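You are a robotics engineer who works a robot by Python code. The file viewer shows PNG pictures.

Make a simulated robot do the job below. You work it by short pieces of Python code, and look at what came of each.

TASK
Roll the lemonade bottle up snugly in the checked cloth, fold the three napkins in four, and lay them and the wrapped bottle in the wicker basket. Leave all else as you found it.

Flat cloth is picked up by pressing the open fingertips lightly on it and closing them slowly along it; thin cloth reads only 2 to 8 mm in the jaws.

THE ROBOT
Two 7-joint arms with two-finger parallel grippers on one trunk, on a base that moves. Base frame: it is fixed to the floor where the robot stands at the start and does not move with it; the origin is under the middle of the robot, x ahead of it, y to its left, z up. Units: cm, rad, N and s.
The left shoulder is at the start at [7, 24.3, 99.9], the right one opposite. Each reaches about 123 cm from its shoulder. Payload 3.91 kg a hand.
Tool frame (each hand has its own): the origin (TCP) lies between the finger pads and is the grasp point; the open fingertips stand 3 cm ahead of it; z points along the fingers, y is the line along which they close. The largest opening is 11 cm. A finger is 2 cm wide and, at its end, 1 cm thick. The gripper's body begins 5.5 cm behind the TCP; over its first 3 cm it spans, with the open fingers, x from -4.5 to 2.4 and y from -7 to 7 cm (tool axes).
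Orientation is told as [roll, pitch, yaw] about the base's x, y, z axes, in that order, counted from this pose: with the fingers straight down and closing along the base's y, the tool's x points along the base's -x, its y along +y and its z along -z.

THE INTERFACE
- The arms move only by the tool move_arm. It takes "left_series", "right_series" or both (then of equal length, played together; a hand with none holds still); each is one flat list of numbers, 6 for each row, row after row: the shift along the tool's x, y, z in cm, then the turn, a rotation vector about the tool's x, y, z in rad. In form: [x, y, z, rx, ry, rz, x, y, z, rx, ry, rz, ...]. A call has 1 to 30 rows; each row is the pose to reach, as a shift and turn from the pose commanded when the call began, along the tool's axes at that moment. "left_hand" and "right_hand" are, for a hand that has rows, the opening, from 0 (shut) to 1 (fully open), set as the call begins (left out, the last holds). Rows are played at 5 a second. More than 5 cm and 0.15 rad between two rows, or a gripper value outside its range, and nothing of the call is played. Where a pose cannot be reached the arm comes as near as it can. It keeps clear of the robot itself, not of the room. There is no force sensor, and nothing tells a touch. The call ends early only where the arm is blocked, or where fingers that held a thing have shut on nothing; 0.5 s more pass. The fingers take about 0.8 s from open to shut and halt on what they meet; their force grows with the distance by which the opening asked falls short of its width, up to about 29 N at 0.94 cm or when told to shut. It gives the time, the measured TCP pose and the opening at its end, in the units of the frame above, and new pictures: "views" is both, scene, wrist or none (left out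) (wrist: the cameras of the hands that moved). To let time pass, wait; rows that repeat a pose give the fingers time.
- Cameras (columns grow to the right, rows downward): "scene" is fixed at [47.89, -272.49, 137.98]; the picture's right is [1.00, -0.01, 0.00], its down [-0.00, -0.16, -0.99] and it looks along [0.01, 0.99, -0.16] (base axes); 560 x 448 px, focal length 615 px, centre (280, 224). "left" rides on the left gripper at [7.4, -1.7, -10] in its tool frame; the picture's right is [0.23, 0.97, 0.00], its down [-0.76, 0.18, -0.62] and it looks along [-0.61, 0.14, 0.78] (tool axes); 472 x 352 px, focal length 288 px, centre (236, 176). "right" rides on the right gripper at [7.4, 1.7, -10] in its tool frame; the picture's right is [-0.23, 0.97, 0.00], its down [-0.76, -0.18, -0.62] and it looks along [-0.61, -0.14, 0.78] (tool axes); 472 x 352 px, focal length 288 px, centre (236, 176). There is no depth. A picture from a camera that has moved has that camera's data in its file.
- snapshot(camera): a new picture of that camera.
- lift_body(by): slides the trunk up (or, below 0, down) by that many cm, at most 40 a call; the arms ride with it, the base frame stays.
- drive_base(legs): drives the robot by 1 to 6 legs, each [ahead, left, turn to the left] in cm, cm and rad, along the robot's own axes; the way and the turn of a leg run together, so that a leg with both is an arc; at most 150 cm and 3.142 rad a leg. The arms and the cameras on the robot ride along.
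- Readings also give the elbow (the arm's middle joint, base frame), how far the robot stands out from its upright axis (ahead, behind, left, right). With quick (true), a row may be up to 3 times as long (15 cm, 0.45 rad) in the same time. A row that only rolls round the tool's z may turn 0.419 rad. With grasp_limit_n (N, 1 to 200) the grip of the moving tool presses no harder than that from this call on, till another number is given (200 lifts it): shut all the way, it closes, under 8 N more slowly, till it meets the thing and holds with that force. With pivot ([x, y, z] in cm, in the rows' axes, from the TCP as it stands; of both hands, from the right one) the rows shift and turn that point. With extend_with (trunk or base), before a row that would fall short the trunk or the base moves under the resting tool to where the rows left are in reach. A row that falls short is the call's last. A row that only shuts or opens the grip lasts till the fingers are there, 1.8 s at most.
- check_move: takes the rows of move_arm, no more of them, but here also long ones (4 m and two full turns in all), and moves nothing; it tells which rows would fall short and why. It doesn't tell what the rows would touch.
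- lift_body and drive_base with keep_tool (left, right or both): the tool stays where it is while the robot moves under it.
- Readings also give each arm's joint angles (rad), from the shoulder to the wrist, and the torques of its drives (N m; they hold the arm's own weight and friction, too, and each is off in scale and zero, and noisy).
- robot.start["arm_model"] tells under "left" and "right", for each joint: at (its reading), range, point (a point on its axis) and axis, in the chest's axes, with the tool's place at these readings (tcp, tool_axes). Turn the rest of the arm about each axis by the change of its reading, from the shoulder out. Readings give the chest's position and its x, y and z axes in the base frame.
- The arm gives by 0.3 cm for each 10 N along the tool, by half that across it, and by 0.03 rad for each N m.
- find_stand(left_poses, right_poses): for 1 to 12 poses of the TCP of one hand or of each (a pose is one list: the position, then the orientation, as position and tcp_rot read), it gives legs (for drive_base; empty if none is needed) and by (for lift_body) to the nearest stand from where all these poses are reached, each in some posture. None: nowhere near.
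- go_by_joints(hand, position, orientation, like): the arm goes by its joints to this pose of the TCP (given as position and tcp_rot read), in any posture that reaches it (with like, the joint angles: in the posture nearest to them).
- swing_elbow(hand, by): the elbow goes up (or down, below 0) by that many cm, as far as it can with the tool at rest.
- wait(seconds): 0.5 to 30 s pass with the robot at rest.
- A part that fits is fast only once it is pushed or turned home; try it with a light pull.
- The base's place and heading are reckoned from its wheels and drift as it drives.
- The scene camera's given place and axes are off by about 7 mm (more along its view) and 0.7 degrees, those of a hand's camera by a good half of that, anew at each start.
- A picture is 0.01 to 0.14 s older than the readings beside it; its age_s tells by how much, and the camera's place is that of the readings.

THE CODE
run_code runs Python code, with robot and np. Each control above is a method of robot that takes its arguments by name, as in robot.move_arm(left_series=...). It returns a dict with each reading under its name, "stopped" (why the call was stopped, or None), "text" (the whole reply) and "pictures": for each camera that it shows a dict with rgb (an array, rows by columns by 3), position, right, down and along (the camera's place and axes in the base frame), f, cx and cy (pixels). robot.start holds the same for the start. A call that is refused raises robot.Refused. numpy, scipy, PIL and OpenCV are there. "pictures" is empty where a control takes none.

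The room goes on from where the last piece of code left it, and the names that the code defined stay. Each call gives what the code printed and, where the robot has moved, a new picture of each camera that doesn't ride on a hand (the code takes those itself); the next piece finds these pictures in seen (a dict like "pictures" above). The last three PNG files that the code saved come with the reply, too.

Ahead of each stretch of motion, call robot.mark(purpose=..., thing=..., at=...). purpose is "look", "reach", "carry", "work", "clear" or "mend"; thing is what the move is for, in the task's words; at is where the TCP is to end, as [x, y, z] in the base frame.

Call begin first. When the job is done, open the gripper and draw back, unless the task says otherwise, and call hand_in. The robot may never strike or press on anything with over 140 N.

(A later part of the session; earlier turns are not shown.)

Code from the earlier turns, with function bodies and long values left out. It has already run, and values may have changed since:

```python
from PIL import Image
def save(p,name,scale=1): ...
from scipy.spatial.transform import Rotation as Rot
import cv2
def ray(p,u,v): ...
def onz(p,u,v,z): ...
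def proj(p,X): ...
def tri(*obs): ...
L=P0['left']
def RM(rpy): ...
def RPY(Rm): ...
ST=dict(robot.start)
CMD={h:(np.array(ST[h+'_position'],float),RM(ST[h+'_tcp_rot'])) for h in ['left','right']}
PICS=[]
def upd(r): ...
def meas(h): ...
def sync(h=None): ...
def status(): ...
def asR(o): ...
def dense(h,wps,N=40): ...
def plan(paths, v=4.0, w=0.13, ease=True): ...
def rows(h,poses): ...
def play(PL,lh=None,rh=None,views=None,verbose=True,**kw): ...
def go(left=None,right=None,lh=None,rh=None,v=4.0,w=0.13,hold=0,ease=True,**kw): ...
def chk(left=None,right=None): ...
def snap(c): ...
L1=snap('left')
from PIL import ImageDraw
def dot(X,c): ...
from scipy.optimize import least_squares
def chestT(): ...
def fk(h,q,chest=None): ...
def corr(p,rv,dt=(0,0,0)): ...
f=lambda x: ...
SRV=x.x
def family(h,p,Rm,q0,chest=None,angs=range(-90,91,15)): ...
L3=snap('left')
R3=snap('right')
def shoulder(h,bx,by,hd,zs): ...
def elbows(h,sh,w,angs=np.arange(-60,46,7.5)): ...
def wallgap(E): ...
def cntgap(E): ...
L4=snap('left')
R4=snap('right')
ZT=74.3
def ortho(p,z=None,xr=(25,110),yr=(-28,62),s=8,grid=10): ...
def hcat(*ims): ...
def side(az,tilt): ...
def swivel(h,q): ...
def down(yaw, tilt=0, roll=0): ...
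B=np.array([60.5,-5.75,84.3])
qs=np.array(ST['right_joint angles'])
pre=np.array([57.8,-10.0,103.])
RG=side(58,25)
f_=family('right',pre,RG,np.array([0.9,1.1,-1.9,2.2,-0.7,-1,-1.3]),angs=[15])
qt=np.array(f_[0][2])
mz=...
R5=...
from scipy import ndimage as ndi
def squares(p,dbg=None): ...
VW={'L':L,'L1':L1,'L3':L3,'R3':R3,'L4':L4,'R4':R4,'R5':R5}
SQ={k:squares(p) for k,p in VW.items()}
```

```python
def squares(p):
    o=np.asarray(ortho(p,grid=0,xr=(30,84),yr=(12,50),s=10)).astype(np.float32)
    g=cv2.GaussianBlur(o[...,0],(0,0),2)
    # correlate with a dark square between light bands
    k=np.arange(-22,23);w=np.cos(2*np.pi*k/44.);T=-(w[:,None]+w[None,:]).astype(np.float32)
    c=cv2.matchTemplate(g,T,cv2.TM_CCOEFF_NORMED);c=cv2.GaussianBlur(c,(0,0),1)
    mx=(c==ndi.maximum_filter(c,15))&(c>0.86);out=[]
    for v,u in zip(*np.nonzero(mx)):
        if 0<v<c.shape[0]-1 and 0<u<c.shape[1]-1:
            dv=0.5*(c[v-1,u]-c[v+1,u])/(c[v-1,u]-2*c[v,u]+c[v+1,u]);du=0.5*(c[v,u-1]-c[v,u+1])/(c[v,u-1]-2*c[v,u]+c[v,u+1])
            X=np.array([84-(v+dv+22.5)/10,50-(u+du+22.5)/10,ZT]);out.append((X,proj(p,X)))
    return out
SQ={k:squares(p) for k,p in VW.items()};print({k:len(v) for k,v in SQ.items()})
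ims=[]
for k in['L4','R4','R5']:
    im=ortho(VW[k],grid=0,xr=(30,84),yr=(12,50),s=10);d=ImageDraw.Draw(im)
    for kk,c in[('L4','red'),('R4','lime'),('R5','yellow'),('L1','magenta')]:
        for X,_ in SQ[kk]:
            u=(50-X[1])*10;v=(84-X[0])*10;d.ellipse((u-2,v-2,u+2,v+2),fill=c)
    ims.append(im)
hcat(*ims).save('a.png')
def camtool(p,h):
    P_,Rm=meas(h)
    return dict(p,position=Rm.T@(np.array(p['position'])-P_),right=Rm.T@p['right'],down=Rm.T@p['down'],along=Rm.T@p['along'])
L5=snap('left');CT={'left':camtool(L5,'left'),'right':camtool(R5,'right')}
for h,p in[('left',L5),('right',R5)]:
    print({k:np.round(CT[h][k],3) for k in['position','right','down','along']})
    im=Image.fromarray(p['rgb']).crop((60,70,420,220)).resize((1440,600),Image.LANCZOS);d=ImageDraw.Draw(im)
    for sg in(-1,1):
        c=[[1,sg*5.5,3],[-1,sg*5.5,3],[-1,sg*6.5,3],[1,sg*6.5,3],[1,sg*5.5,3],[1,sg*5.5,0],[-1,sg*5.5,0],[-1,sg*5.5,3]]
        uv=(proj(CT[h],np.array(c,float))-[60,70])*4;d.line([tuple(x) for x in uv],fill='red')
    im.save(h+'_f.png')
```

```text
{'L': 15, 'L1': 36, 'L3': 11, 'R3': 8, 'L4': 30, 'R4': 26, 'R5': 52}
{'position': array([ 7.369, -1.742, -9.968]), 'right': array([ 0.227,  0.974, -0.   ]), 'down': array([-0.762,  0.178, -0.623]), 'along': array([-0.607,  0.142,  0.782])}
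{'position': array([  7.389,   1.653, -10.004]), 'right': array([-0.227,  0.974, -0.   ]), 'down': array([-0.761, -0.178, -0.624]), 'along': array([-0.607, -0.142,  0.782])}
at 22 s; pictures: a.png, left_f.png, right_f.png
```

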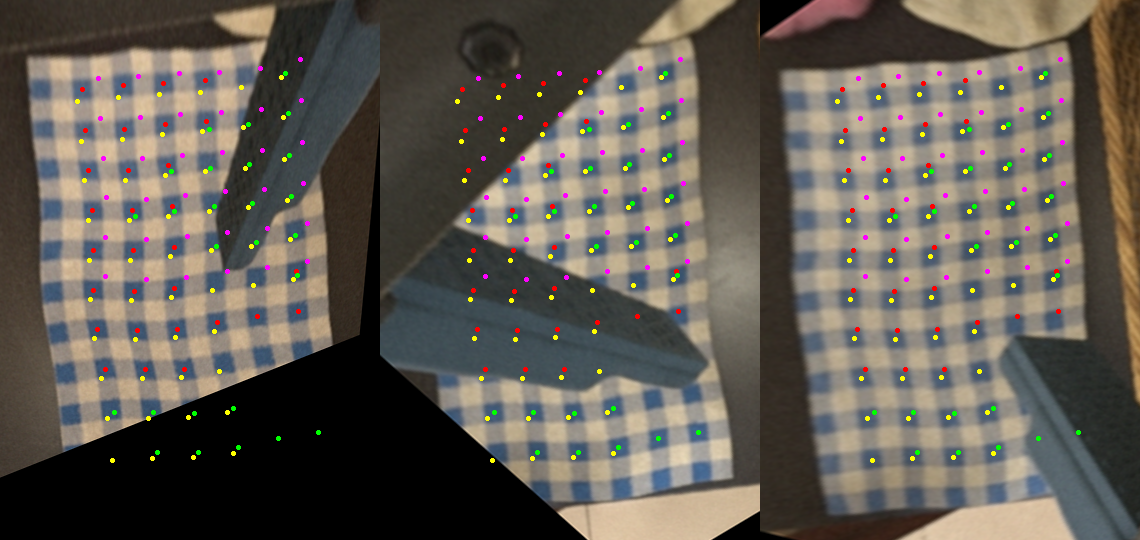

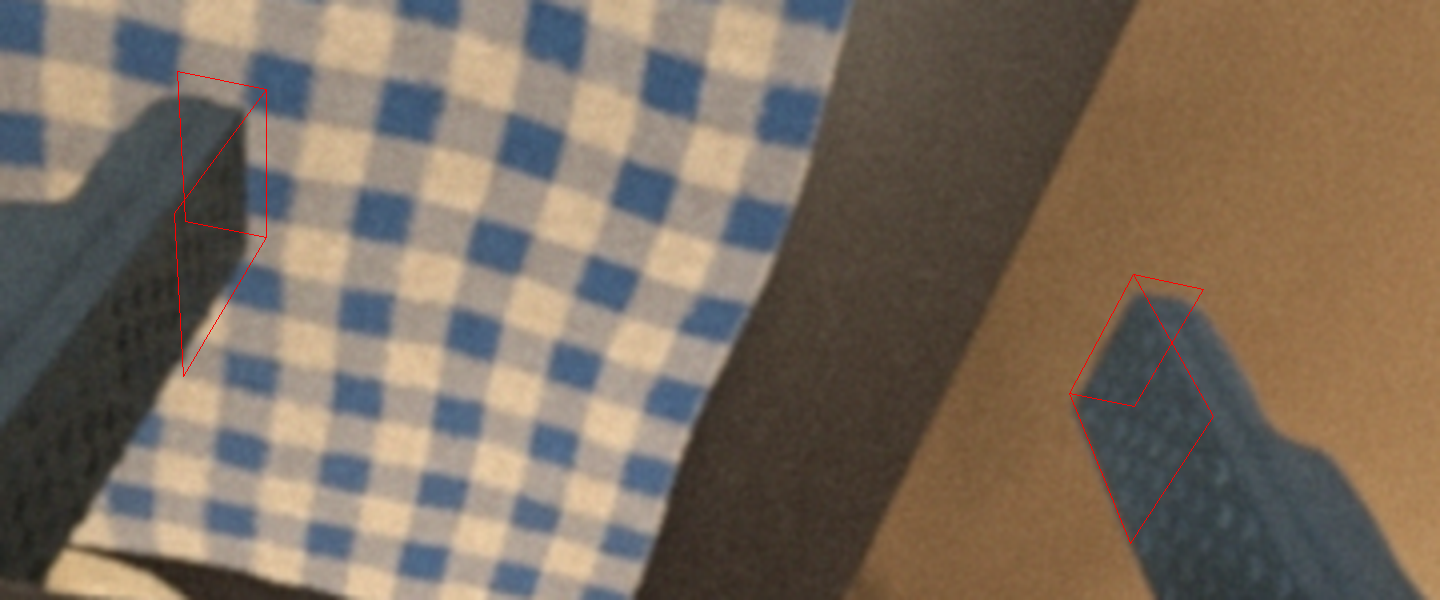

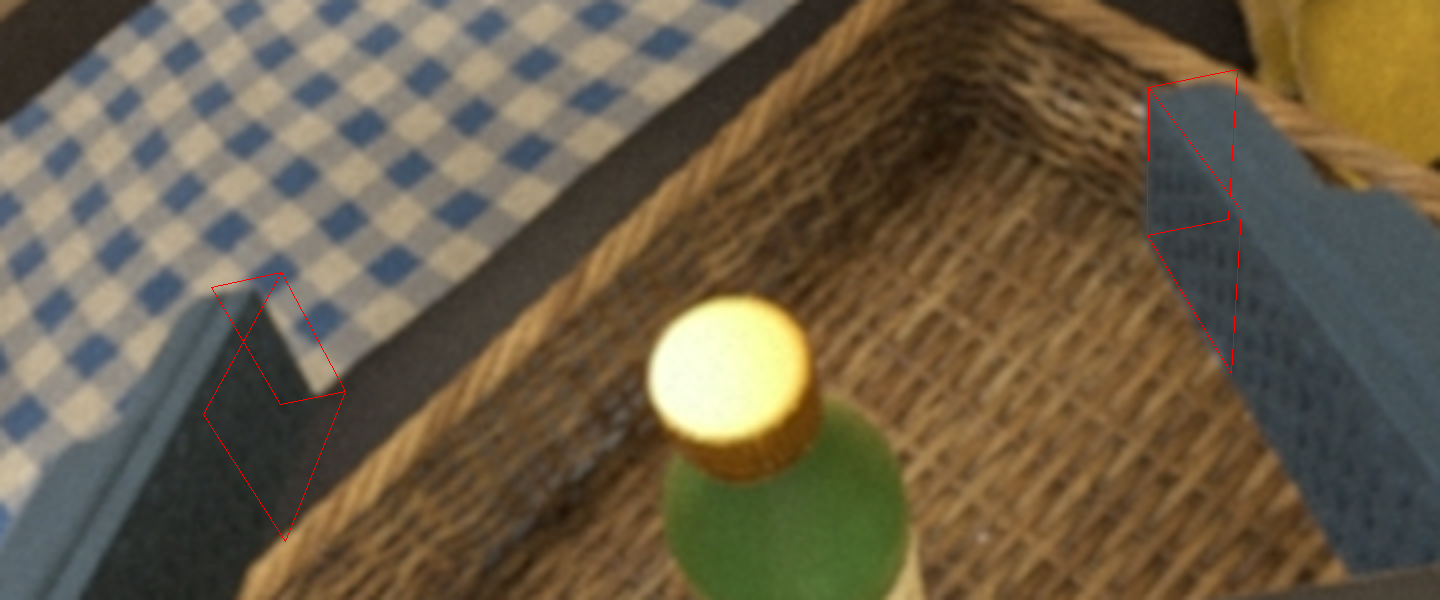

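```python
HAND={'L':'left','L1':'left','L3':'left','R3':'right','L4':'left','R4':'right','R5':'right'}
def fixcam(p,x):
    A=np.stack([p['right'],p['down'],p['along']],1);A2=A@Rot.from_rotvec(x[3:6]).as_matrix()
    return dict(p,position=np.array(p['position'])+A@x[:3],right=A2[:,0],down=A2[:,1],along=A2[:,2])
ref=[X[:2] for X,_ in SQ['R5']];obs=[]
off={'L':(-1.7,1.8),'L1':(-1.7,1.8),'L3':(-1.7,1.8),'R3':(-1.2,1.4),'L4':(-.8,.4),'R4':(-.4,.4),'R5':(0,0)}
for k in SQ:
    for X,uv in SQ[k]:
        q=X[:2]+off[k];dd=np.linalg.norm(np.array(ref)-q,axis=1);j=dd.argmin()
        if dd[j]>1.7: ref.append(q);j=len(ref)-1
        obs.append((k,j,uv))
ref=np.array(ref);print(len(ref),len(obs))
FT={'left':[([1,-5.5,3],(245,110)),([-1,-5.5,3],(247,255)),([1,5.5,3],(1138,292)),([-1,5.5,3],(1076,400))],
    'right':[([1,5.5,3],(1148,90)),([-1,5.5,3],(1148,238)),([1,-5.5,3],(255,288)),([-1,-5.5,3],(318,396))]}
def BA(x):
    cl={'left':x[:6],'right':x[6:12]};z=x[12];dr=x[13:16];Pn=x[17:].reshape(-1,2);res=[]
    for k in SQ:
        js=[j for kk,j,_ in obs if kk==k];uv=np.array([u for kk,_,u in obs if kk==k])
        Q=Pn[js]
        if k in('L','L1','L3','R3'):
            c,s=np.cos(dr[2]),np.sin(dr[2]);Q=(Q-[60,30])@np.array([[c,s],[-s,c]])+[60,30]+dr[:2]
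        res.append(((proj(fixcam(VW[k],cl[HAND[k]]),np.c_[Q,np.full(len(Q),z)])-uv)/0.5).ravel())
    for h in FT:
        for X,u in FT[h]: res.append((proj(fixcam(CT[h],cl[h]),np.array(X,float)+[0,0,x[16]])-(np.array(u)/4+[60,70]))/1.0)
        res.append(cl[h][:3]/0.25);res.append(cl[h][3:]/0.005)
    res.append([x[16]/0.2])
    return np.concatenate(res)
x0=np.r_[np.zeros(12),ZT,1.5,-1.5,0,0,ref.ravel()]
sol=least_squares(BA,x0,loss='soft_l1');x=sol.x
print(x[:17].round(4),'rms',np.sqrt((sol.fun**2).mean()))
print('sd',np.sqrt(np.diag(np.linalg.pinv(sol.jac.T@sol.jac)))[:17].round(3))
CAL={'left':x[:6],'right':x[6:12]}
R5c=fixcam(R5,CAL['right']);R4c=fixcam(R4,CAL['right'])
print('cap',tri((R5c,242.3,162.3),(R4c,184,106)))
```

```text
57 178
[ 9.5300e-02  7.8000e-03  4.2500e-02  6.6000e-03 -1.5000e-03  6.0000e-03
  9.6200e-02  6.6400e-02  1.5560e-01  2.2000e-03  2.6000e-03  8.9000e-03
  7.4420e+01  1.2655e+00 -1.2202e+00 -2.3200e-02 -3.2080e-01] rms 0.47521244948359836
sd [0.05  0.079 0.083 0.002 0.001 0.002 0.042 0.076 0.08  0.001 0.001 0.001
 0.069 0.039 0.039 0.002 0.099]
cap (array([60.17, -5.36, 94.31]), [array([ 0.2, -0.3]), array([ 0.1, -0.2])])
at 22 s; pictures: none, as the robot has not moved
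```

```python
ZT=74.4
def snap(c):
    p=robot.snapshot(camera=c)['pictures'][c]
    p=fixcam(p,CAL[c]) if c in CAL else corr(p,SRV)
    PICS.append((c,p));return p
B=np.array([60.2,-5.35,83.6])
robot.mark(purpose='reach',thing='lemonade bottle',at=(B-RG[:,2]).tolist())
r=go(right=[(B-RG[:,2]*3.5+[0,0,3],RG),(B-RG[:,2]*1.0,RG)],v=3.2)
if ST['stopped'] is None:
    r=play({'right':[CMD['right']]*5},rh=0,grasp_limit_n=22)
R6=snap('right');save(R6,'r.png',2)
```

```text
left [44.17, 38.75, 100.23] [-0.004, 0.002, 0.147] open 11.0 elbow [-4.7, 49.0, 111.3] q [0.78, 0.8, -0.92, 1.95, 1.09, -1.77, 0.43]
right [59.56, -6.11, 84.24] [0.002, 1.131, -2.131] open 11.0 elbow [65.4, -62.3, 116.3] q [0.74, 1.08, -1.73, 2.17, -0.68, -0.88, -1.35]
t 25.0 stopped None chest [3.33, -21.17, 137.88] base [2.47, -21.62, 0.646] out [76.0, 27.0, 70.0, 79.0]
left [44.18, 38.74, 100.24] [-0.004, 0.002, 0.147] open 11.0 elbow [-4.7, 49.0, 111.3] q [0.78, 0.8, -0.92, 1.95, 1.09, -1.77, 0.43]
right [59.61, -6.1, 84.18] [0.0, 1.127, -2.133] open 5.92 elbow [65.4, -62.3, 116.3] q [0.74, 1.08, -1.72, 2.17, -0.68, -0.88, -1.36]
t 27.8 stopped None chest [3.35, -21.17, 137.87] base [2.47, -21.62, 0.646] out [76.0, 27.0, 70.0, 79.0]
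at 28 s; pictures: scene, r.png
```

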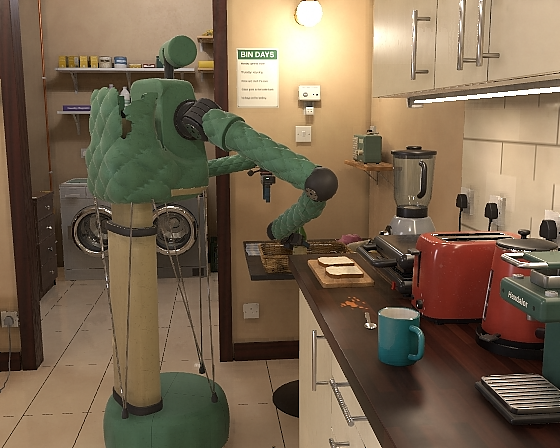

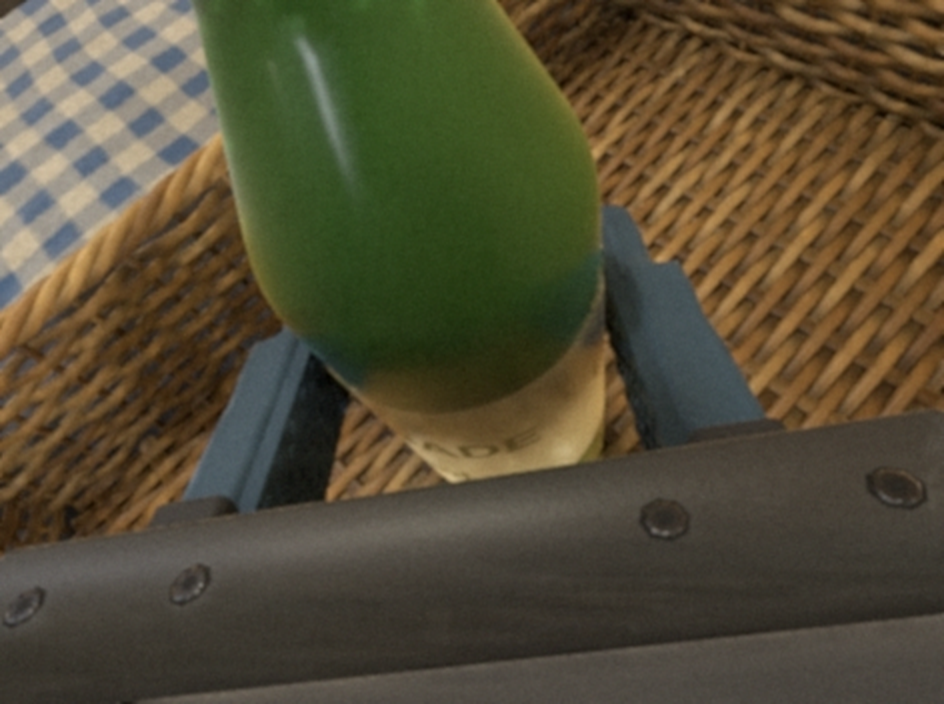

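```python
def shoulder_now(h): return fk(h,ST[h+'_joint angles'])[2][1]
def guard(PL):
    out={}
    for h,poses in PL.items():
        sh=shoulder_now(h);g=1e9;dm=0
        sw=swivel(h,ST[h+'_joint angles'])
        for p,Rm in poses:
            w=p-19*Rm[:,2]
            d,E=elbows(h,sh,w,np.arange(-60,46,7.5) if h=='left' else sw+np.arange(-20,21,10));dm=max(dm,d)
            if h=='left': g=min(g,wallgap(E))
            else:
                for lo,hi in[([52,-300,0],[120,-54,93]),([72,-300,0],[120,-62,103]),([86,-76,0],[106,-55,130]),([82,-300,145],[120,-58,300])]:
                    g=min(g,np.linalg.norm(np.maximum(0,np.maximum(np.array(lo)-E,E-np.array(hi))),axis=1).min()-8.5)
        out[h]=(round(float(g),1),round(float(dm),1))
    return out
_play=play
def play(PL,lh=None,rh=None,force=False,**kw):
    g=guard(PL)
    if not force and (min(v[0] for v in g.values())<1.5 or max(v[1] for v in g.values())>103): raise Exception('guard %s'%g)
    r=_play(PL,lh,rh,**kw)
    if kw.get('verbose',True): print('guard',g)
    return r
pm,Rm_=meas('right')
Bt=Rm_.T@(np.array([60.2,-5.35,84.55])-pm);At=Rm_.T@np.array([0,0,1.]);print(Bt,At)
tilt=np.arctan2(-At[2],At[0]);ANG=np.radians(5.5)
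Rp=down(np.pi/2+ANG,tilt);print(Rp@At)
Cb=np.array([50.8,30.8,ZT+3.1]);Pp=Cb-Rp@Bt;print(Pp)
qa=np.array(ST['right_joint angles']);qb=np.array(family('right',Pp+[0,0,8],Rp,np.array([1.26,.32,-2,1.64,.89,-.71,.68]),angs=[12])[0][2]);print(qb)
wp=[(pm+[0,0.5,7],Rm_)]
pts_=[[59,-2,96],[57,7,98],[54.5,17,97],[52,26,92]]
for s,pp in zip([0.15,0.4,0.65,0.87],pts_):
    Rr=fk('right',qa+(qb-qa)*s)[1];wp.append((np.array(pp,float),Rr))
wp.append((Pp+[0,0,4],Rp))
for p_,R_ in wp:
    c=p_+R_@Bt;a=R_@At;print(p_.round(1),'base',(c-9.8*a).round(0),'cap',(c+9.8*a).round(0),'wrist',(p_-19*R_[:,2]).round(0))
pl,Rl=meas('left');PLw=np.array([37.,47,93])
lwp=[(pl+(PLw-pl)*s,RM([0,0,0.147+(-np.pi/2+ANG-0.147)*s])) for s in[0.15,0.35,0.6,0.85,1,1]]
print(guard(plan({'left':lwp,'right':wp})));r=chk(lwp,wp)
```

```text
[0.74165746 0.09939969 0.69825777] [ 9.03128142e-01 -5.55111512e-17 -4.29371120e-01]
[ 9.58457525e-02 -9.95396198e-01  7.37976515e-17]
[50.86347914 31.17782363 78.44906254]
[ 1.37  0.32 -1.99  1.69  1.02 -0.74  0.62]
[59.6 -5.6 91.2] base [60. -5. 82.] cap [ 60.  -5. 101.] wrist [ 50. -20.  99.]
[59. -2. 96.] base [56. -0. 87.] cap [ 63.  -3. 105.] wrist [ 51. -16. 106.]
[57.  7. 98.] base [51. 11. 92.] cap [ 65.   3. 103.] wrist [ 51.  -5. 111.]
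[54.5 17.  97. ] base [48. 24. 95.] cap [62. 10. 98.] wrist [ 52.   6. 112.]
[52. 26. 92.] base [49. 35. 91.] cap [56. 17. 91.] wrist [ 52.  17. 109.]
[50.9 31.2 82.4] base [50. 41. 82.] cap [52. 21. 82.] wrist [ 52.  23. 100.]
{'left': (4.9, 67.7), 'right': (3.9, 76.7)}
every row is in reach
at 28 s; pictures: scene
```

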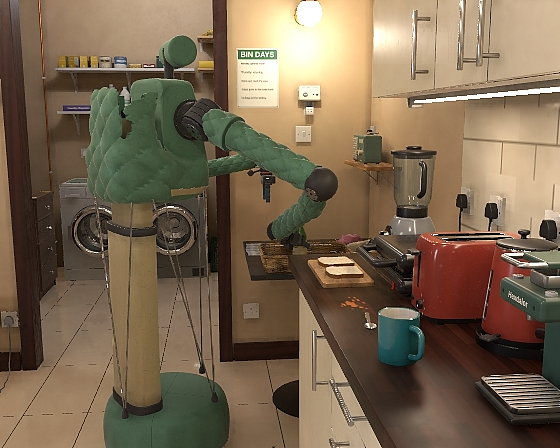

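```python
robot.mark(purpose='carry',thing='lemonade bottle',at=Pp.tolist())
r=go(left=lwp,right=wp,v=3.5,w=0.13)
L7=snap('left');R7=snap('right')
def circ(d,p,c,ax,rr,s=2,col='red'):
    ax=ax/np.linalg.norm(ax);e1=np.cross(ax,[0.01,0.02,1]);e1/=np.linalg.norm(e1);e2=np.cross(ax,e1)
    a=np.linspace(0,6.283,60)[:,None];uv=proj(p,c+rr*(np.cos(a)*e1+np.sin(a)*e2))*s;d.line([tuple(x) for x in uv],fill=col)
pm,Rm_=meas('right');c=pm+Rm_@Bt;a=Rm_@At
ims=[]
for p in(L7,R7):
    im=Image.fromarray(p['rgb']).resize((944,704),Image.LANCZOS);d=ImageDraw.Draw(im)
    for t,rr in[(-9.8,3.05),(2,3.05)]+([(9.8,1.5)] if p is L7 else []): circ(d,p,c+a*t,a,rr)
    ims.append(im)
ims[0].save('l.png');ims[1].save('r.png')
```

```text
left [37.07, 46.92, 93.04] [0.0, 0.0, -1.477] open 11.0 elbow [-13.1, 51.5, 117.2] q [0.82, 1.0, -1.11, 1.9, 1.14, -1.51, -1.3]
right [50.85, 31.28, 82.51] [0.0, -0.44, 1.665] open 5.92 elbow [57.8, -27.1, 97.8] q [0.67, 0.31, -1.14, 1.66, 0.69, -1.23, 0.09]
t 33.9 stopped None chest [3.22, -20.64, 137.8] base [2.47, -21.62, 0.646] out [76.0, 27.0, 78.0, 46.0]
guard {'left': (4.9, 67.7), 'right': (3.9, 76.7)}
at 34 s; pictures: scene, l.png, r.png
```

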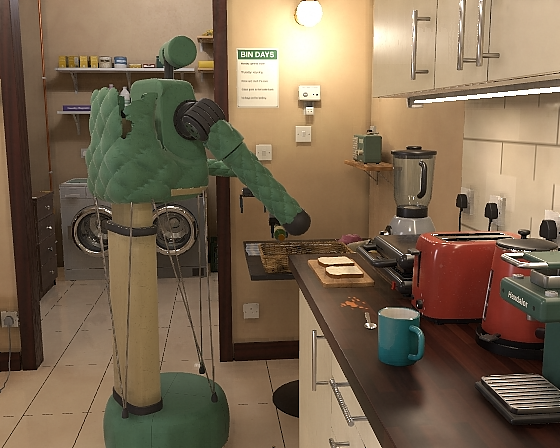

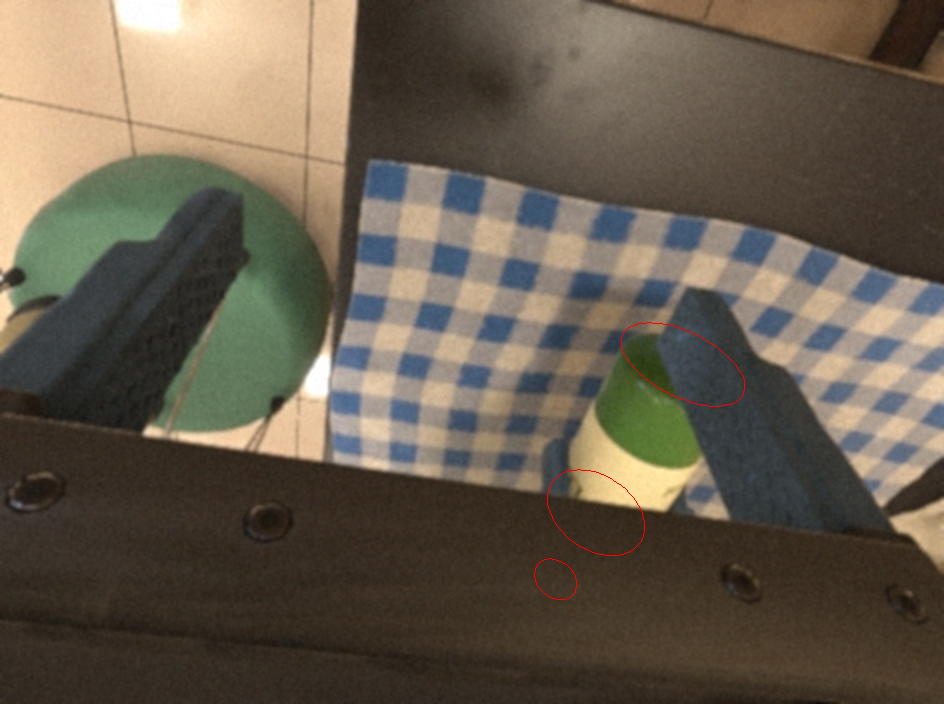

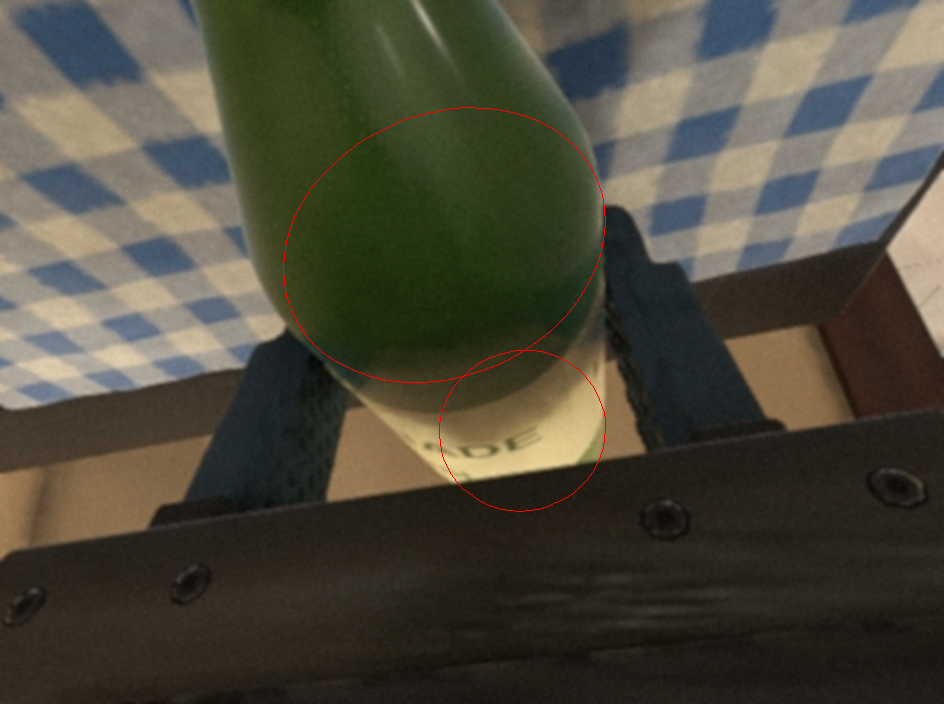

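```python
r=robot.swing_elbow(hand='right',by=20);upd(r);status()
r=go(right=[(Pp+[0,0,0.8],Rp),(Pp,Rp)],v=1.5,ease=False)
print(ST['right_joint torques'])
robot.mark(purpose='clear',thing='lemonade bottle',at=(Pp+[0,-3,8]).tolist())
r=play({'right':[CMD['right']]*2},rh=0.75)
L8=snap('left');R8=snap('right');save(L8,'l.png',2);save(R8,'r.png',2)
```

```text
left [37.07, 46.96, 93.03] [0.0, 0.0, -1.477] open 11.0 elbow [-13.19, 51.5, 117.2] q [0.82, 1.0, -1.11, 1.9, 1.14, -1.51, -1.3]
right [50.83, 31.32, 82.58] [0.0, -0.44, 1.665] open 5.92 elbow [70.3, -20.2, 118.3] q [1.2, 0.35, -1.83, 1.66, 0.93, -0.84, 0.53]
t 35.9 stopped None chest [3.29, -20.53, 137.86] base [2.47, -21.63, 0.646] out [76.0, 27.0, 78.0, 48.0]
left [37.07, 46.93, 93.05] [0.0, 0.0, -1.477] open 11.0 elbow [-13.19, 51.5, 117.2] q [0.82, 1.0, -1.11, 1.9, 1.14, -1.51, -1.3]
right [50.84, 31.23, 78.56] [0.0, -0.44, 1.665] open 5.92 elbow [69.3, -19.8, 116.2] q [1.16, 0.34, -1.85, 1.61, 0.9, -0.8, 0.52]
t 37.1 stopped None chest [3.3, -20.58, 137.82] base [2.47, -21.62, 0.646] out [76.0, 27.0, 78.0, 47.0]
guard {'right': (23.0, 78.4)}
[46.27, -2.1, 20.19, 6.65, -0.48, 0.77, 0.25]
left [37.07, 46.93, 93.01] [0.0, 0.0, -1.477] open 11.0 elbow [-13.19, 51.5, 117.2] q [0.82, 1.0, -1.11, 1.9, 1.14, -1.51, -1.3]
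right [50.87, 31.26, 78.56] [0.0, -0.438, 1.665] open 8.21 elbow [69.3, -19.8, 116.2] q [1.16, 0.34, -1.85, 1.6, 0.91, -0.8, 0.52]
t 38.1 stopped None chest [3.27, -20.61, 137.82] base [2.47, -21.62, 0.646] out [76.0, 27.0, 78.0, 47.0]
guard {'right': (22.9, 78.4)}
at 38 s; pictures: scene, l.png, r.png
```

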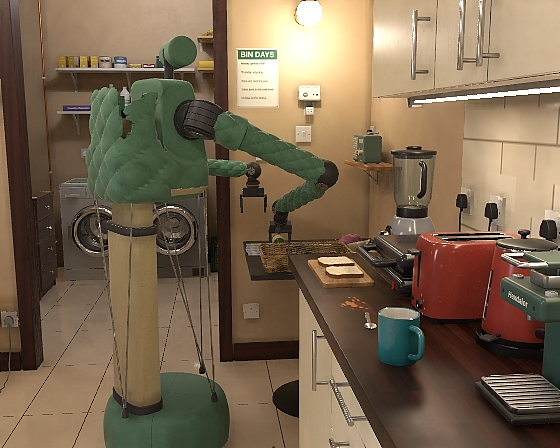

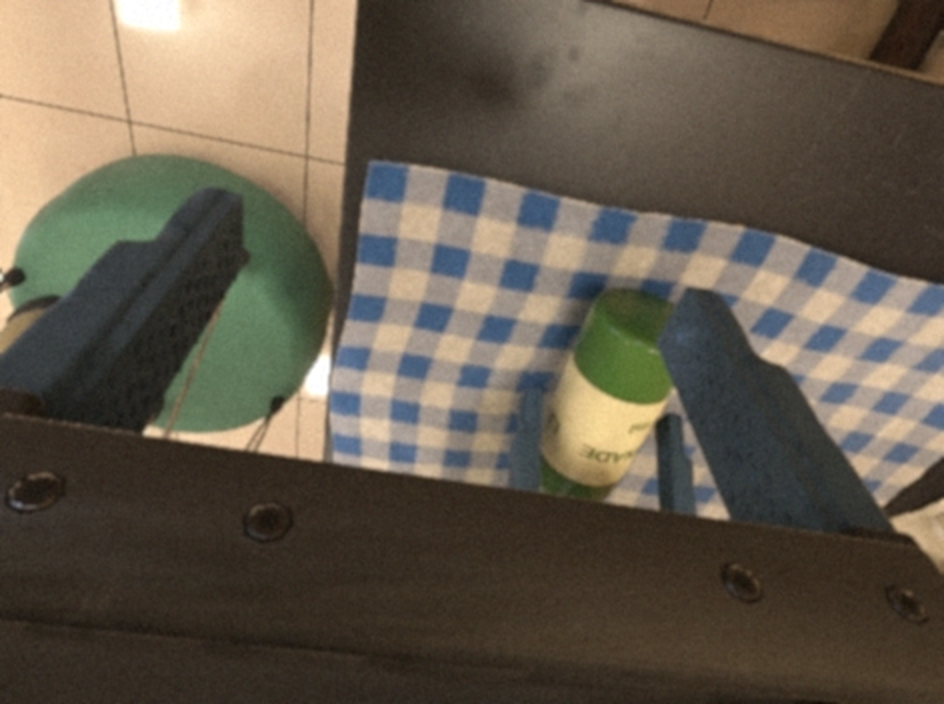

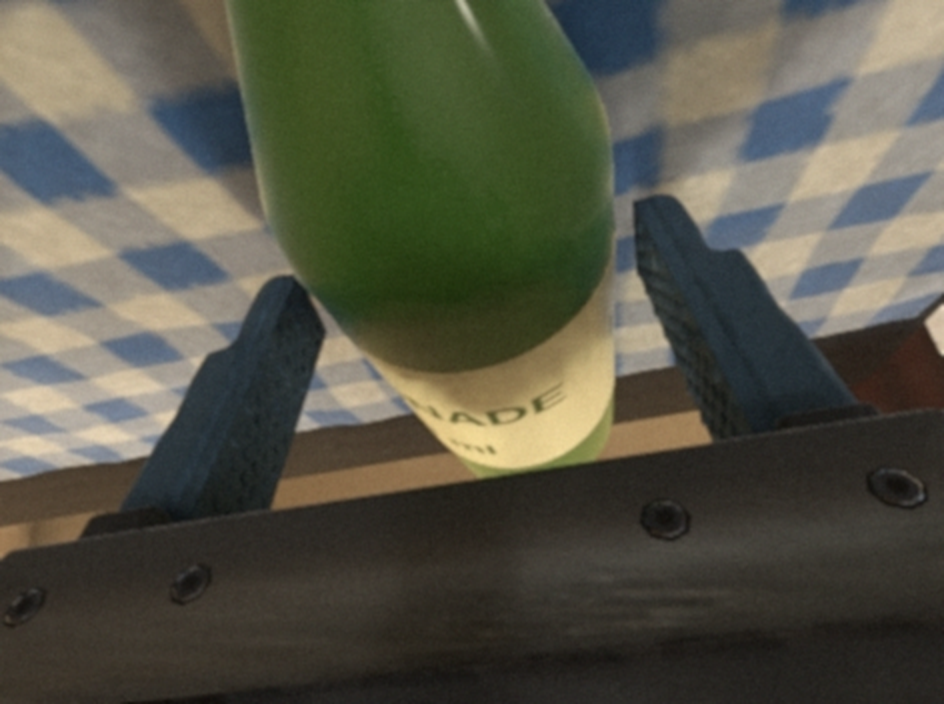

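```python
def linedist(o,d,c,a):
    n=np.cross(d,a);return abs((o-c)@n)/np.linalg.norm(n)
def circres(p,uv,c,a,rr):
    o,d=ray(p,uv[0]/2,uv[1]/2);X=o+d*((c-o)@a)/(d@a);return (np.linalg.norm(X-c)-rr)*abs(d@a)
def fitb(x,use):
    c=x[:3];a=np.array([np.sin(x[3]),-np.cos(x[3]),0]);rr=x[4];res=[]
    for p,sil,top,bot in use:
        for uv in sil: res.append(linedist(*ray(p,uv[0]/2,uv[1]/2),c,a)-rr)
        for uv in top: res.append(circres(p,uv,c,a,rr))
        for uv in bot: res.append(circres(p,uv,c-a*x[5],a,rr))
    return np.r_[res,(rr-3.03)*1.0]
uR=(R8,[(360,345),(400,392),(460,462),(611,200),(613,300),(613,400)],[(385,365),(440,373),(500,364),(550,341),(590,308)],[(490,468),(540,465),(580,445),(605,415)])
uL=(L8,[(585,330),(565,375),(545,430),(662,410),(635,460)],[(545,458),(575,480),(605,485)],[(580,372),(610,395),(640,402),(665,398)])
for use in([uR],[uL],[uR,uL]):
    s=least_squares(fitb,[50.8,30,77.4,0.1,3.05,6],args=(use,));print(s.x.round(2),np.abs(s.fun).max().round(2))
u7=(R7,[(340,385),(400,436),(450,480),(605,330),(605,420)],[(370,400),(440,412),(500,404),(550,375),(585,335)],[])
s=least_squares(fitb,[50.8,30,81.4,0.1,3.05,6],args=([u7],));print('in hand',s.x.round(2))
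hcat(ortho(L8,xr=(28,70),yr=(12,56),s=16,grid=5),ortho(R5c,xr=(28,70),yr=(12,56),s=16,grid=5)).save('a.png')
SQ['L8']=squares(L8);print(len(SQ['L8']))
```

```text
[50.59 29.97 77.1   0.1   3.02  7.16] 0.06
[51.18 28.84 76.61  0.12  3.02  7.32] 0.12
[50.62 29.59 77.35  0.11  2.94  7.02] 0.12
in hand [50.91 30.03 81.77  0.1   3.03  6.  ]
14
at 38 s; pictures: a.png
```

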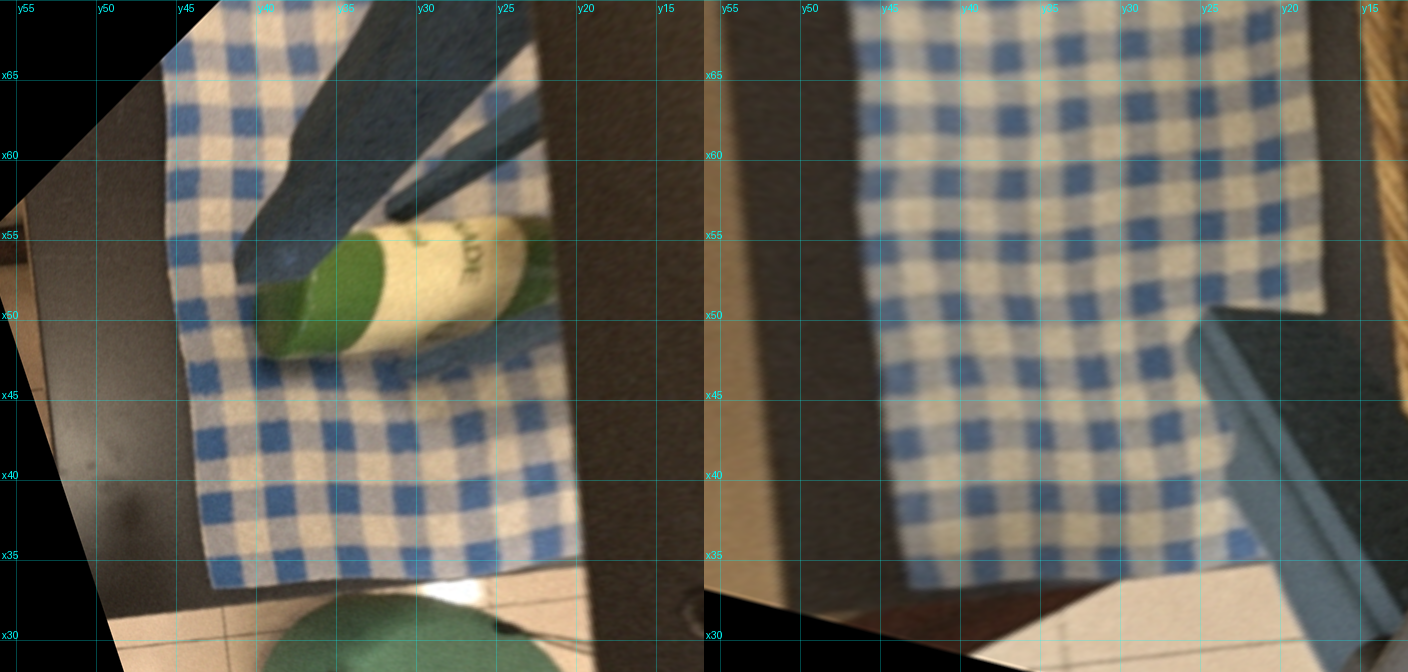

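```python
U=np.array([np.cos(ANG),np.sin(ANG),0]);V=np.array([-np.sin(ANG),np.cos(ANG),0]);EZ=np.array([0,0,1.])
RLd=down(-np.pi/2+ANG);RRd=down(np.pi/2+ANG)
pl=np.array([35.8,38.5,0]);pr=np.array([37.45,21.5,0])
r=go(right=[(Pp-Rp[:,2]*6.5,Rp)],v=3.5,ease=False,verbose=False)
robot.mark(purpose='reach',thing='checked cloth, near edge',at=(pr+EZ*77.2).tolist())
r=go(left=[(pl+[0.5,4,86],RLd),(pl+EZ*79,RLd)],right=[(pr+[4,2,85],down(np.pi/2+ANG,0.12)),(pr+EZ*79,RRd)],lh=0.32,rh=0.32,v=3.5)
L9=snap('left');R9=snap('right')
def over(p,h,z=None,s=2):
    # picture with the fingertips' footprints dropped to the table
    z=ZT if z is None else z
    im=Image.fromarray(p['rgb']).resize((472*s,352*s),Image.LANCZOS);d=ImageDraw.Draw(im)
    P_,Rm=meas(h);o=ST[h+'_opening']/2
    for sg in(-1,1):
        c=np.array([P_+Rm@np.array(k) for k in[[1,sg*o,3],[-1,sg*o,3],[-1,sg*(o+1),3],[1,sg*(o+1),3],[1,sg*o,3]]]);c[:,2]=z
        d.line([tuple(x) for x in proj(p,c)*s],fill='red')
    return im
over(L9,'left').save('l.png');over(R9,'right').save('r.png')
print(ST['left_joint torques'],ST['right_joint torques'])
```

```text
left [35.79, 38.34, 79.04] [0.0, 0.003, -1.475] open 3.46 elbow [-12.1, 48.4, 110.7] q [0.68, 0.91, -1.22, 1.88, 0.94, -1.37, -1.18]
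right [37.33, 21.63, 79.16] [-0.004, 0.002, 1.663] open 3.53 elbow [67.3, -14.2, 117.3] q [1.2, 0.22, -1.95, 1.78, 1.08, -1.23, 0.7]
t 40.8 stopped None chest [3.16, -20.63, 137.8] base [2.47, -21.62, 0.646] out [69.0, 27.0, 74.0, 41.0]
guard {'left': (3.0, 68.4), 'right': (22.0, 72.6)}
[32.84, 11.8, 12.85, 12.73, 0.57, -0.34, -0.04] [41.27, -2.65, 16.94, 5.7, 0.01, -0.06, 0.15]
at 41 s; pictures: scene, l.png, r.png
```

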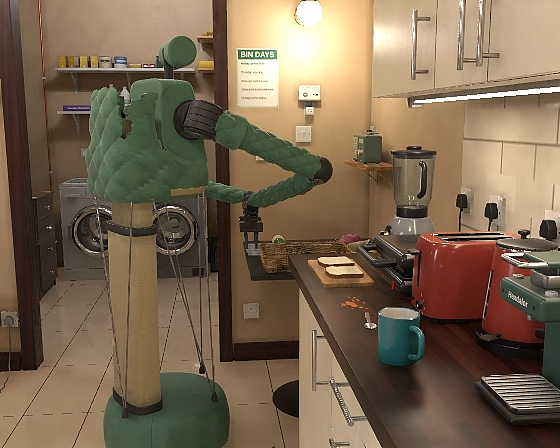

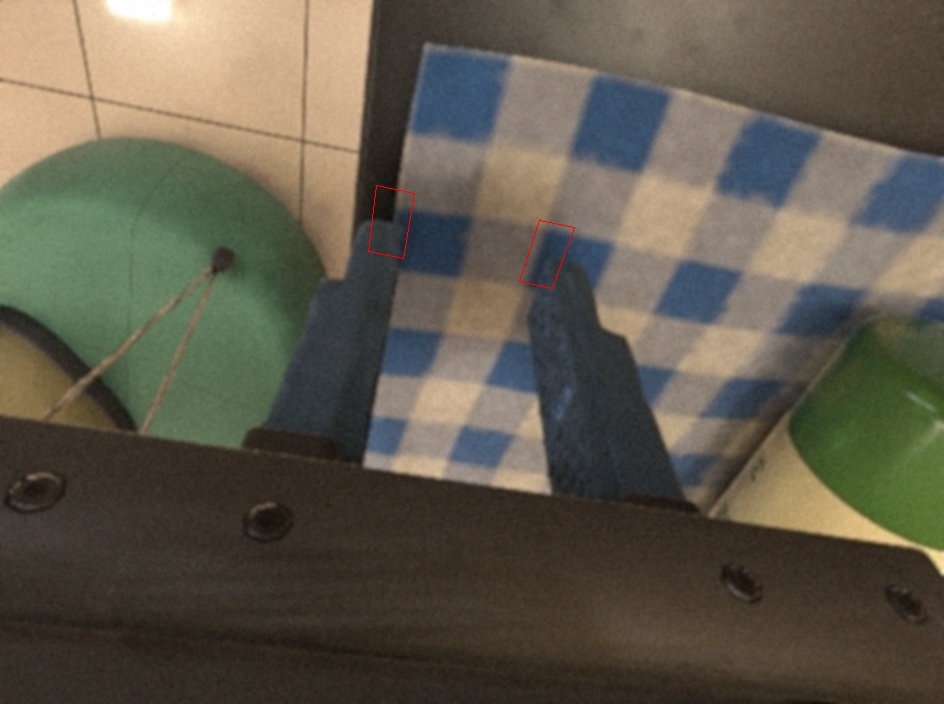

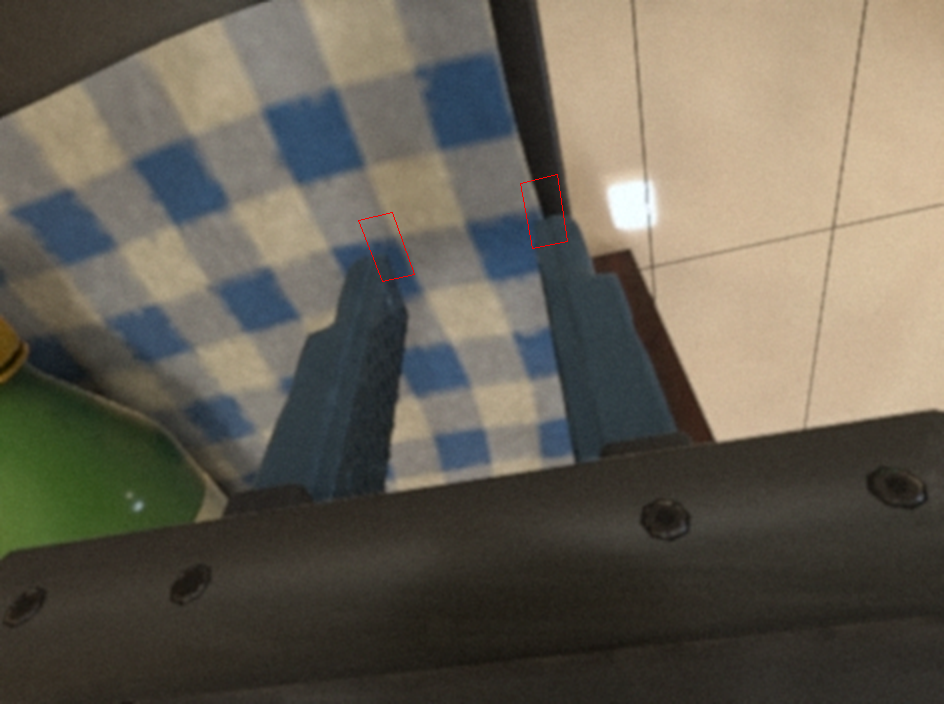

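```python
pl=pl+U*0.4;pr=pr+U*0.4
def tq(): print('  z',ST['left_position'][2],ST['right_position'][2],'tq',ST['left_joint torques'][:4],ST['right_joint torques'][:4])
tq()
r=play({'left':[(pl+EZ*z,RLd) for z in(78.1,77.5,77.2)],'right':[(pr+EZ*z,RRd) for z in(78.1,77.5,77.2)]});tq()
L9=snap('left');R9=snap('right');over(L9,'left').save('l.png');over(R9,'right').save('r.png')
```

```text
z 79.04 79.16 tq [32.84, 11.8, 12.85, 12.73] [41.27, -2.65, 16.94, 5.7]
left [36.22, 38.42, 77.28] [0.0, 0.003, -1.475] open 3.46 elbow [-11.5, 48.0, 109.9] q [0.67, 0.89, -1.22, 1.84, 0.93, -1.35, -1.19]
right [37.68, 21.65, 77.35] [-0.002, 0.002, 1.663] open 3.53 elbow [66.9, -14.3, 116.2] q [1.18, 0.22, -1.96, 1.75, 1.07, -1.21, 0.68]
t 41.9 stopped None chest [3.17, -20.65, 137.79] base [2.47, -21.62, 0.646] out [69.0, 27.0, 74.0, 40.0]
guard {'left': (2.9, 69.7), 'right': (26.2, 72.9)}
  z 77.28 77.35 tq [31.95, 11.12, 13.77, 12.07] [41.07, -2.1, 16.57, 6.07]
at 42 s; pictures: scene, l.png, r.png
```

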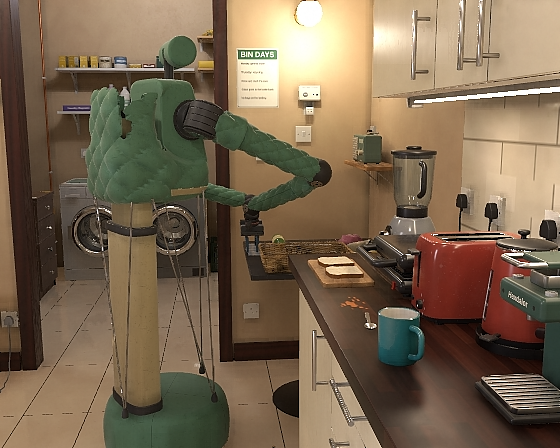

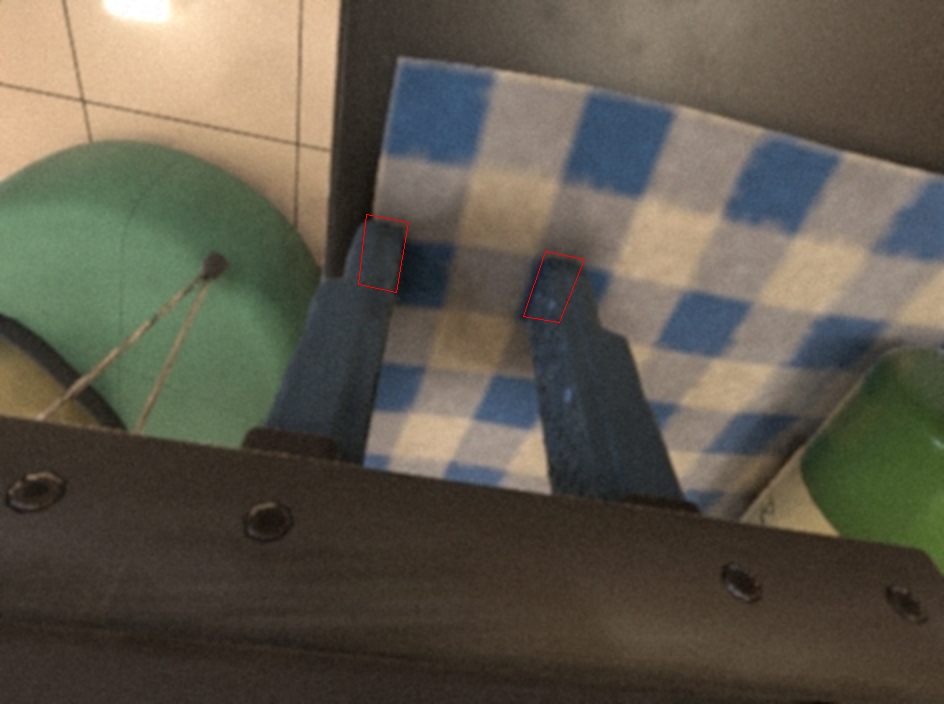

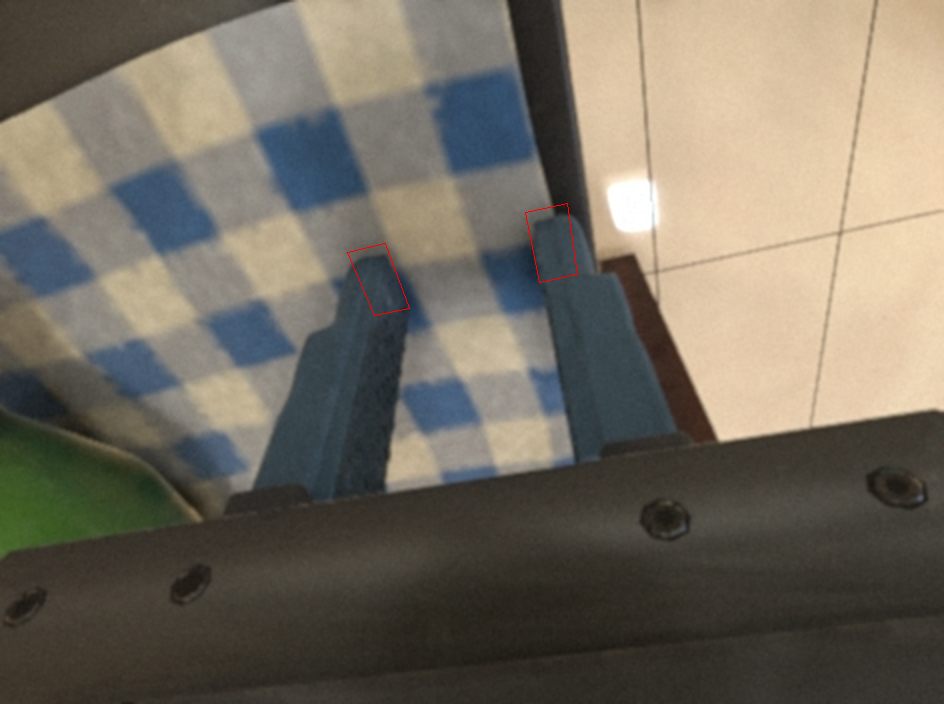

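```python
def jac(h):
    q=np.array(ST[h+'_joint angles']);p0=fk(h,q)[0];J=np.zeros((3,7))
    for i in range(7):
        dq=q.copy();dq[i]+=1e-4;J[:,i]=(fk(h,dq)[0]-p0)/1e-4/100
    return J
def tau(h): return np.array(ST[h+'_joint torques'])
def fz(h,t0):
    j=jac(h)[2];return float(-(j@(tau(h)-t0))/(j@j))
T0={h:tau(h) for h in['left','right']}
zz={'left':77.2,'right':77.2};pp={'left':pl,'right':pr};RR_={'left':RLd,'right':RRd};done=set()
for it in range(3):
    PL={}
    for h in zz:
        if h not in done: zz[h]-=0.3;PL[h]=[(pp[h]+EZ*zz[h],RR_[h])]
    if not PL: break
    r=play(PL,verbose=False)
    for h in PL:
        f_=fz(h,T0[h]);print(h,round(zz[h],2),ST[h+'_position'],'Fz',round(f_,1),(tau(h)-T0[h]).round(1))
        if f_>4 or ST[h+'_position'][2]-zz[h]>0.3: done.add(h)
L9=snap('left');R9=snap('right');over(L9,'left').save('l.png');over(R9,'right').save('r.png')
```

```text
left 76.9 [36.27, 38.45, 77.17] Fz 2.4 [-0.8  0.1 -1.5 -1.   0.1  0.   0. ]
right 76.9 [37.73, 21.66, 77.13] Fz 1.6 [-0.9 -0.3 -0.7 -0.3 -0.1 -0.   0.1]
left 76.6 [36.28, 38.45, 77.16] Fz 9.3 [-4.9 -0.4 -3.9 -3.1 -0.1  0.4  0. ]
right 76.6 [37.74, 21.66, 77.11] Fz 7.8 [-4.6 -0.5 -2.9 -1.8 -0.3  0.1  0.1]
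at 43 s; pictures: scene, l.png, r.png
```

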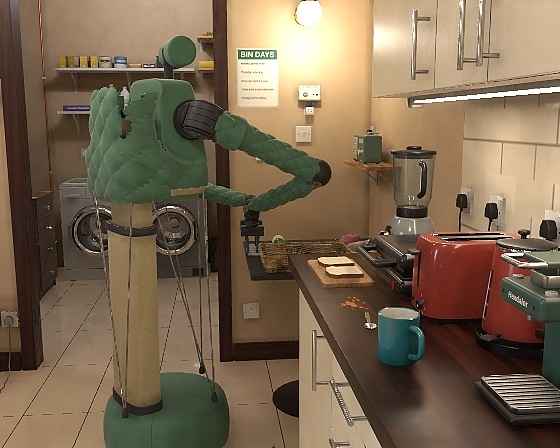

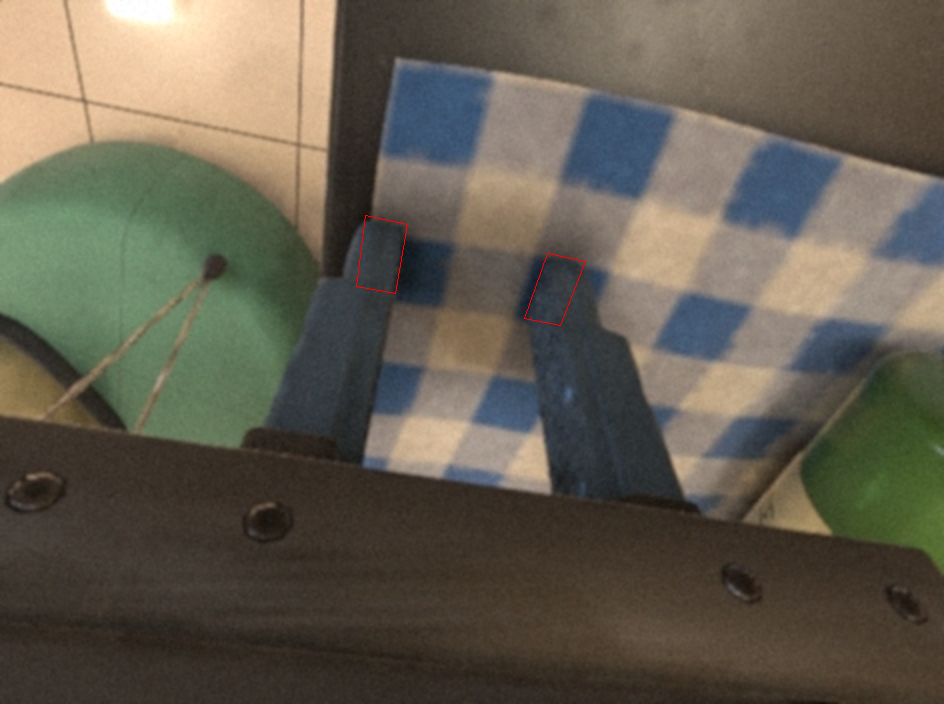

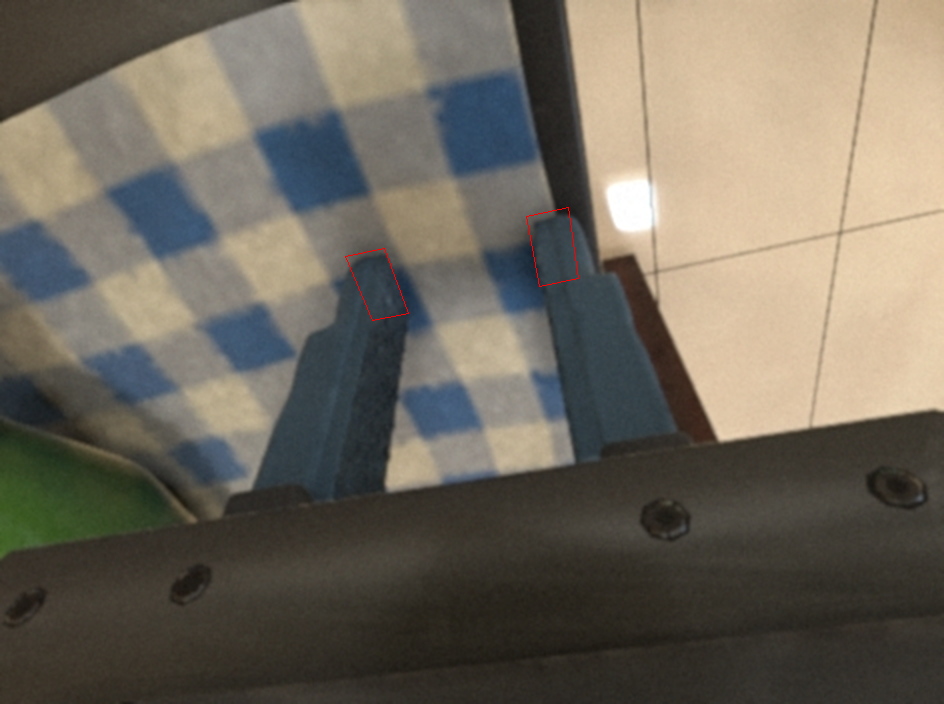

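```python
ZP=76.78
robot.mark(purpose='work',thing='checked cloth, pinch the edge',at=(pr+U*1.6+EZ*ZP).tolist())
ss=[0.4,0.8,1.2,1.6,1.6,1.6,1.6]
r=play({'left':[(pl+U*s+EZ*ZP,RLd) for s in ss],'right':[(pr+U*s+EZ*ZP,RRd) for s in ss]},lh=0,rh=0,grasp_limit_n=7)
L9=snap('left');R9=snap('right');save(L9,'l.png',2);save(R9,'r.png',2)
```

```text
left [37.87, 38.59, 77.17] [0.0, 0.0, -1.477] open 1.43 elbow [-10.0, 47.8, 109.3] q [0.68, 0.86, -1.22, 1.81, 0.94, -1.36, -1.21]
right [39.27, 21.84, 77.12] [-0.002, 0.003, 1.663] open 1.05 elbow [67.3, -14.9, 116.3] q [1.18, 0.24, -1.95, 1.73, 1.08, -1.2, 0.65]
t 45.0 stopped None chest [3.13, -20.82, 137.8] base [2.47, -21.62, 0.646] out [71.0, 27.0, 73.0, 41.0]
guard {'left': (3.0, 71.2), 'right': (25.4, 73.8)}
at 46 s; pictures: scene, l.png, r.png
```

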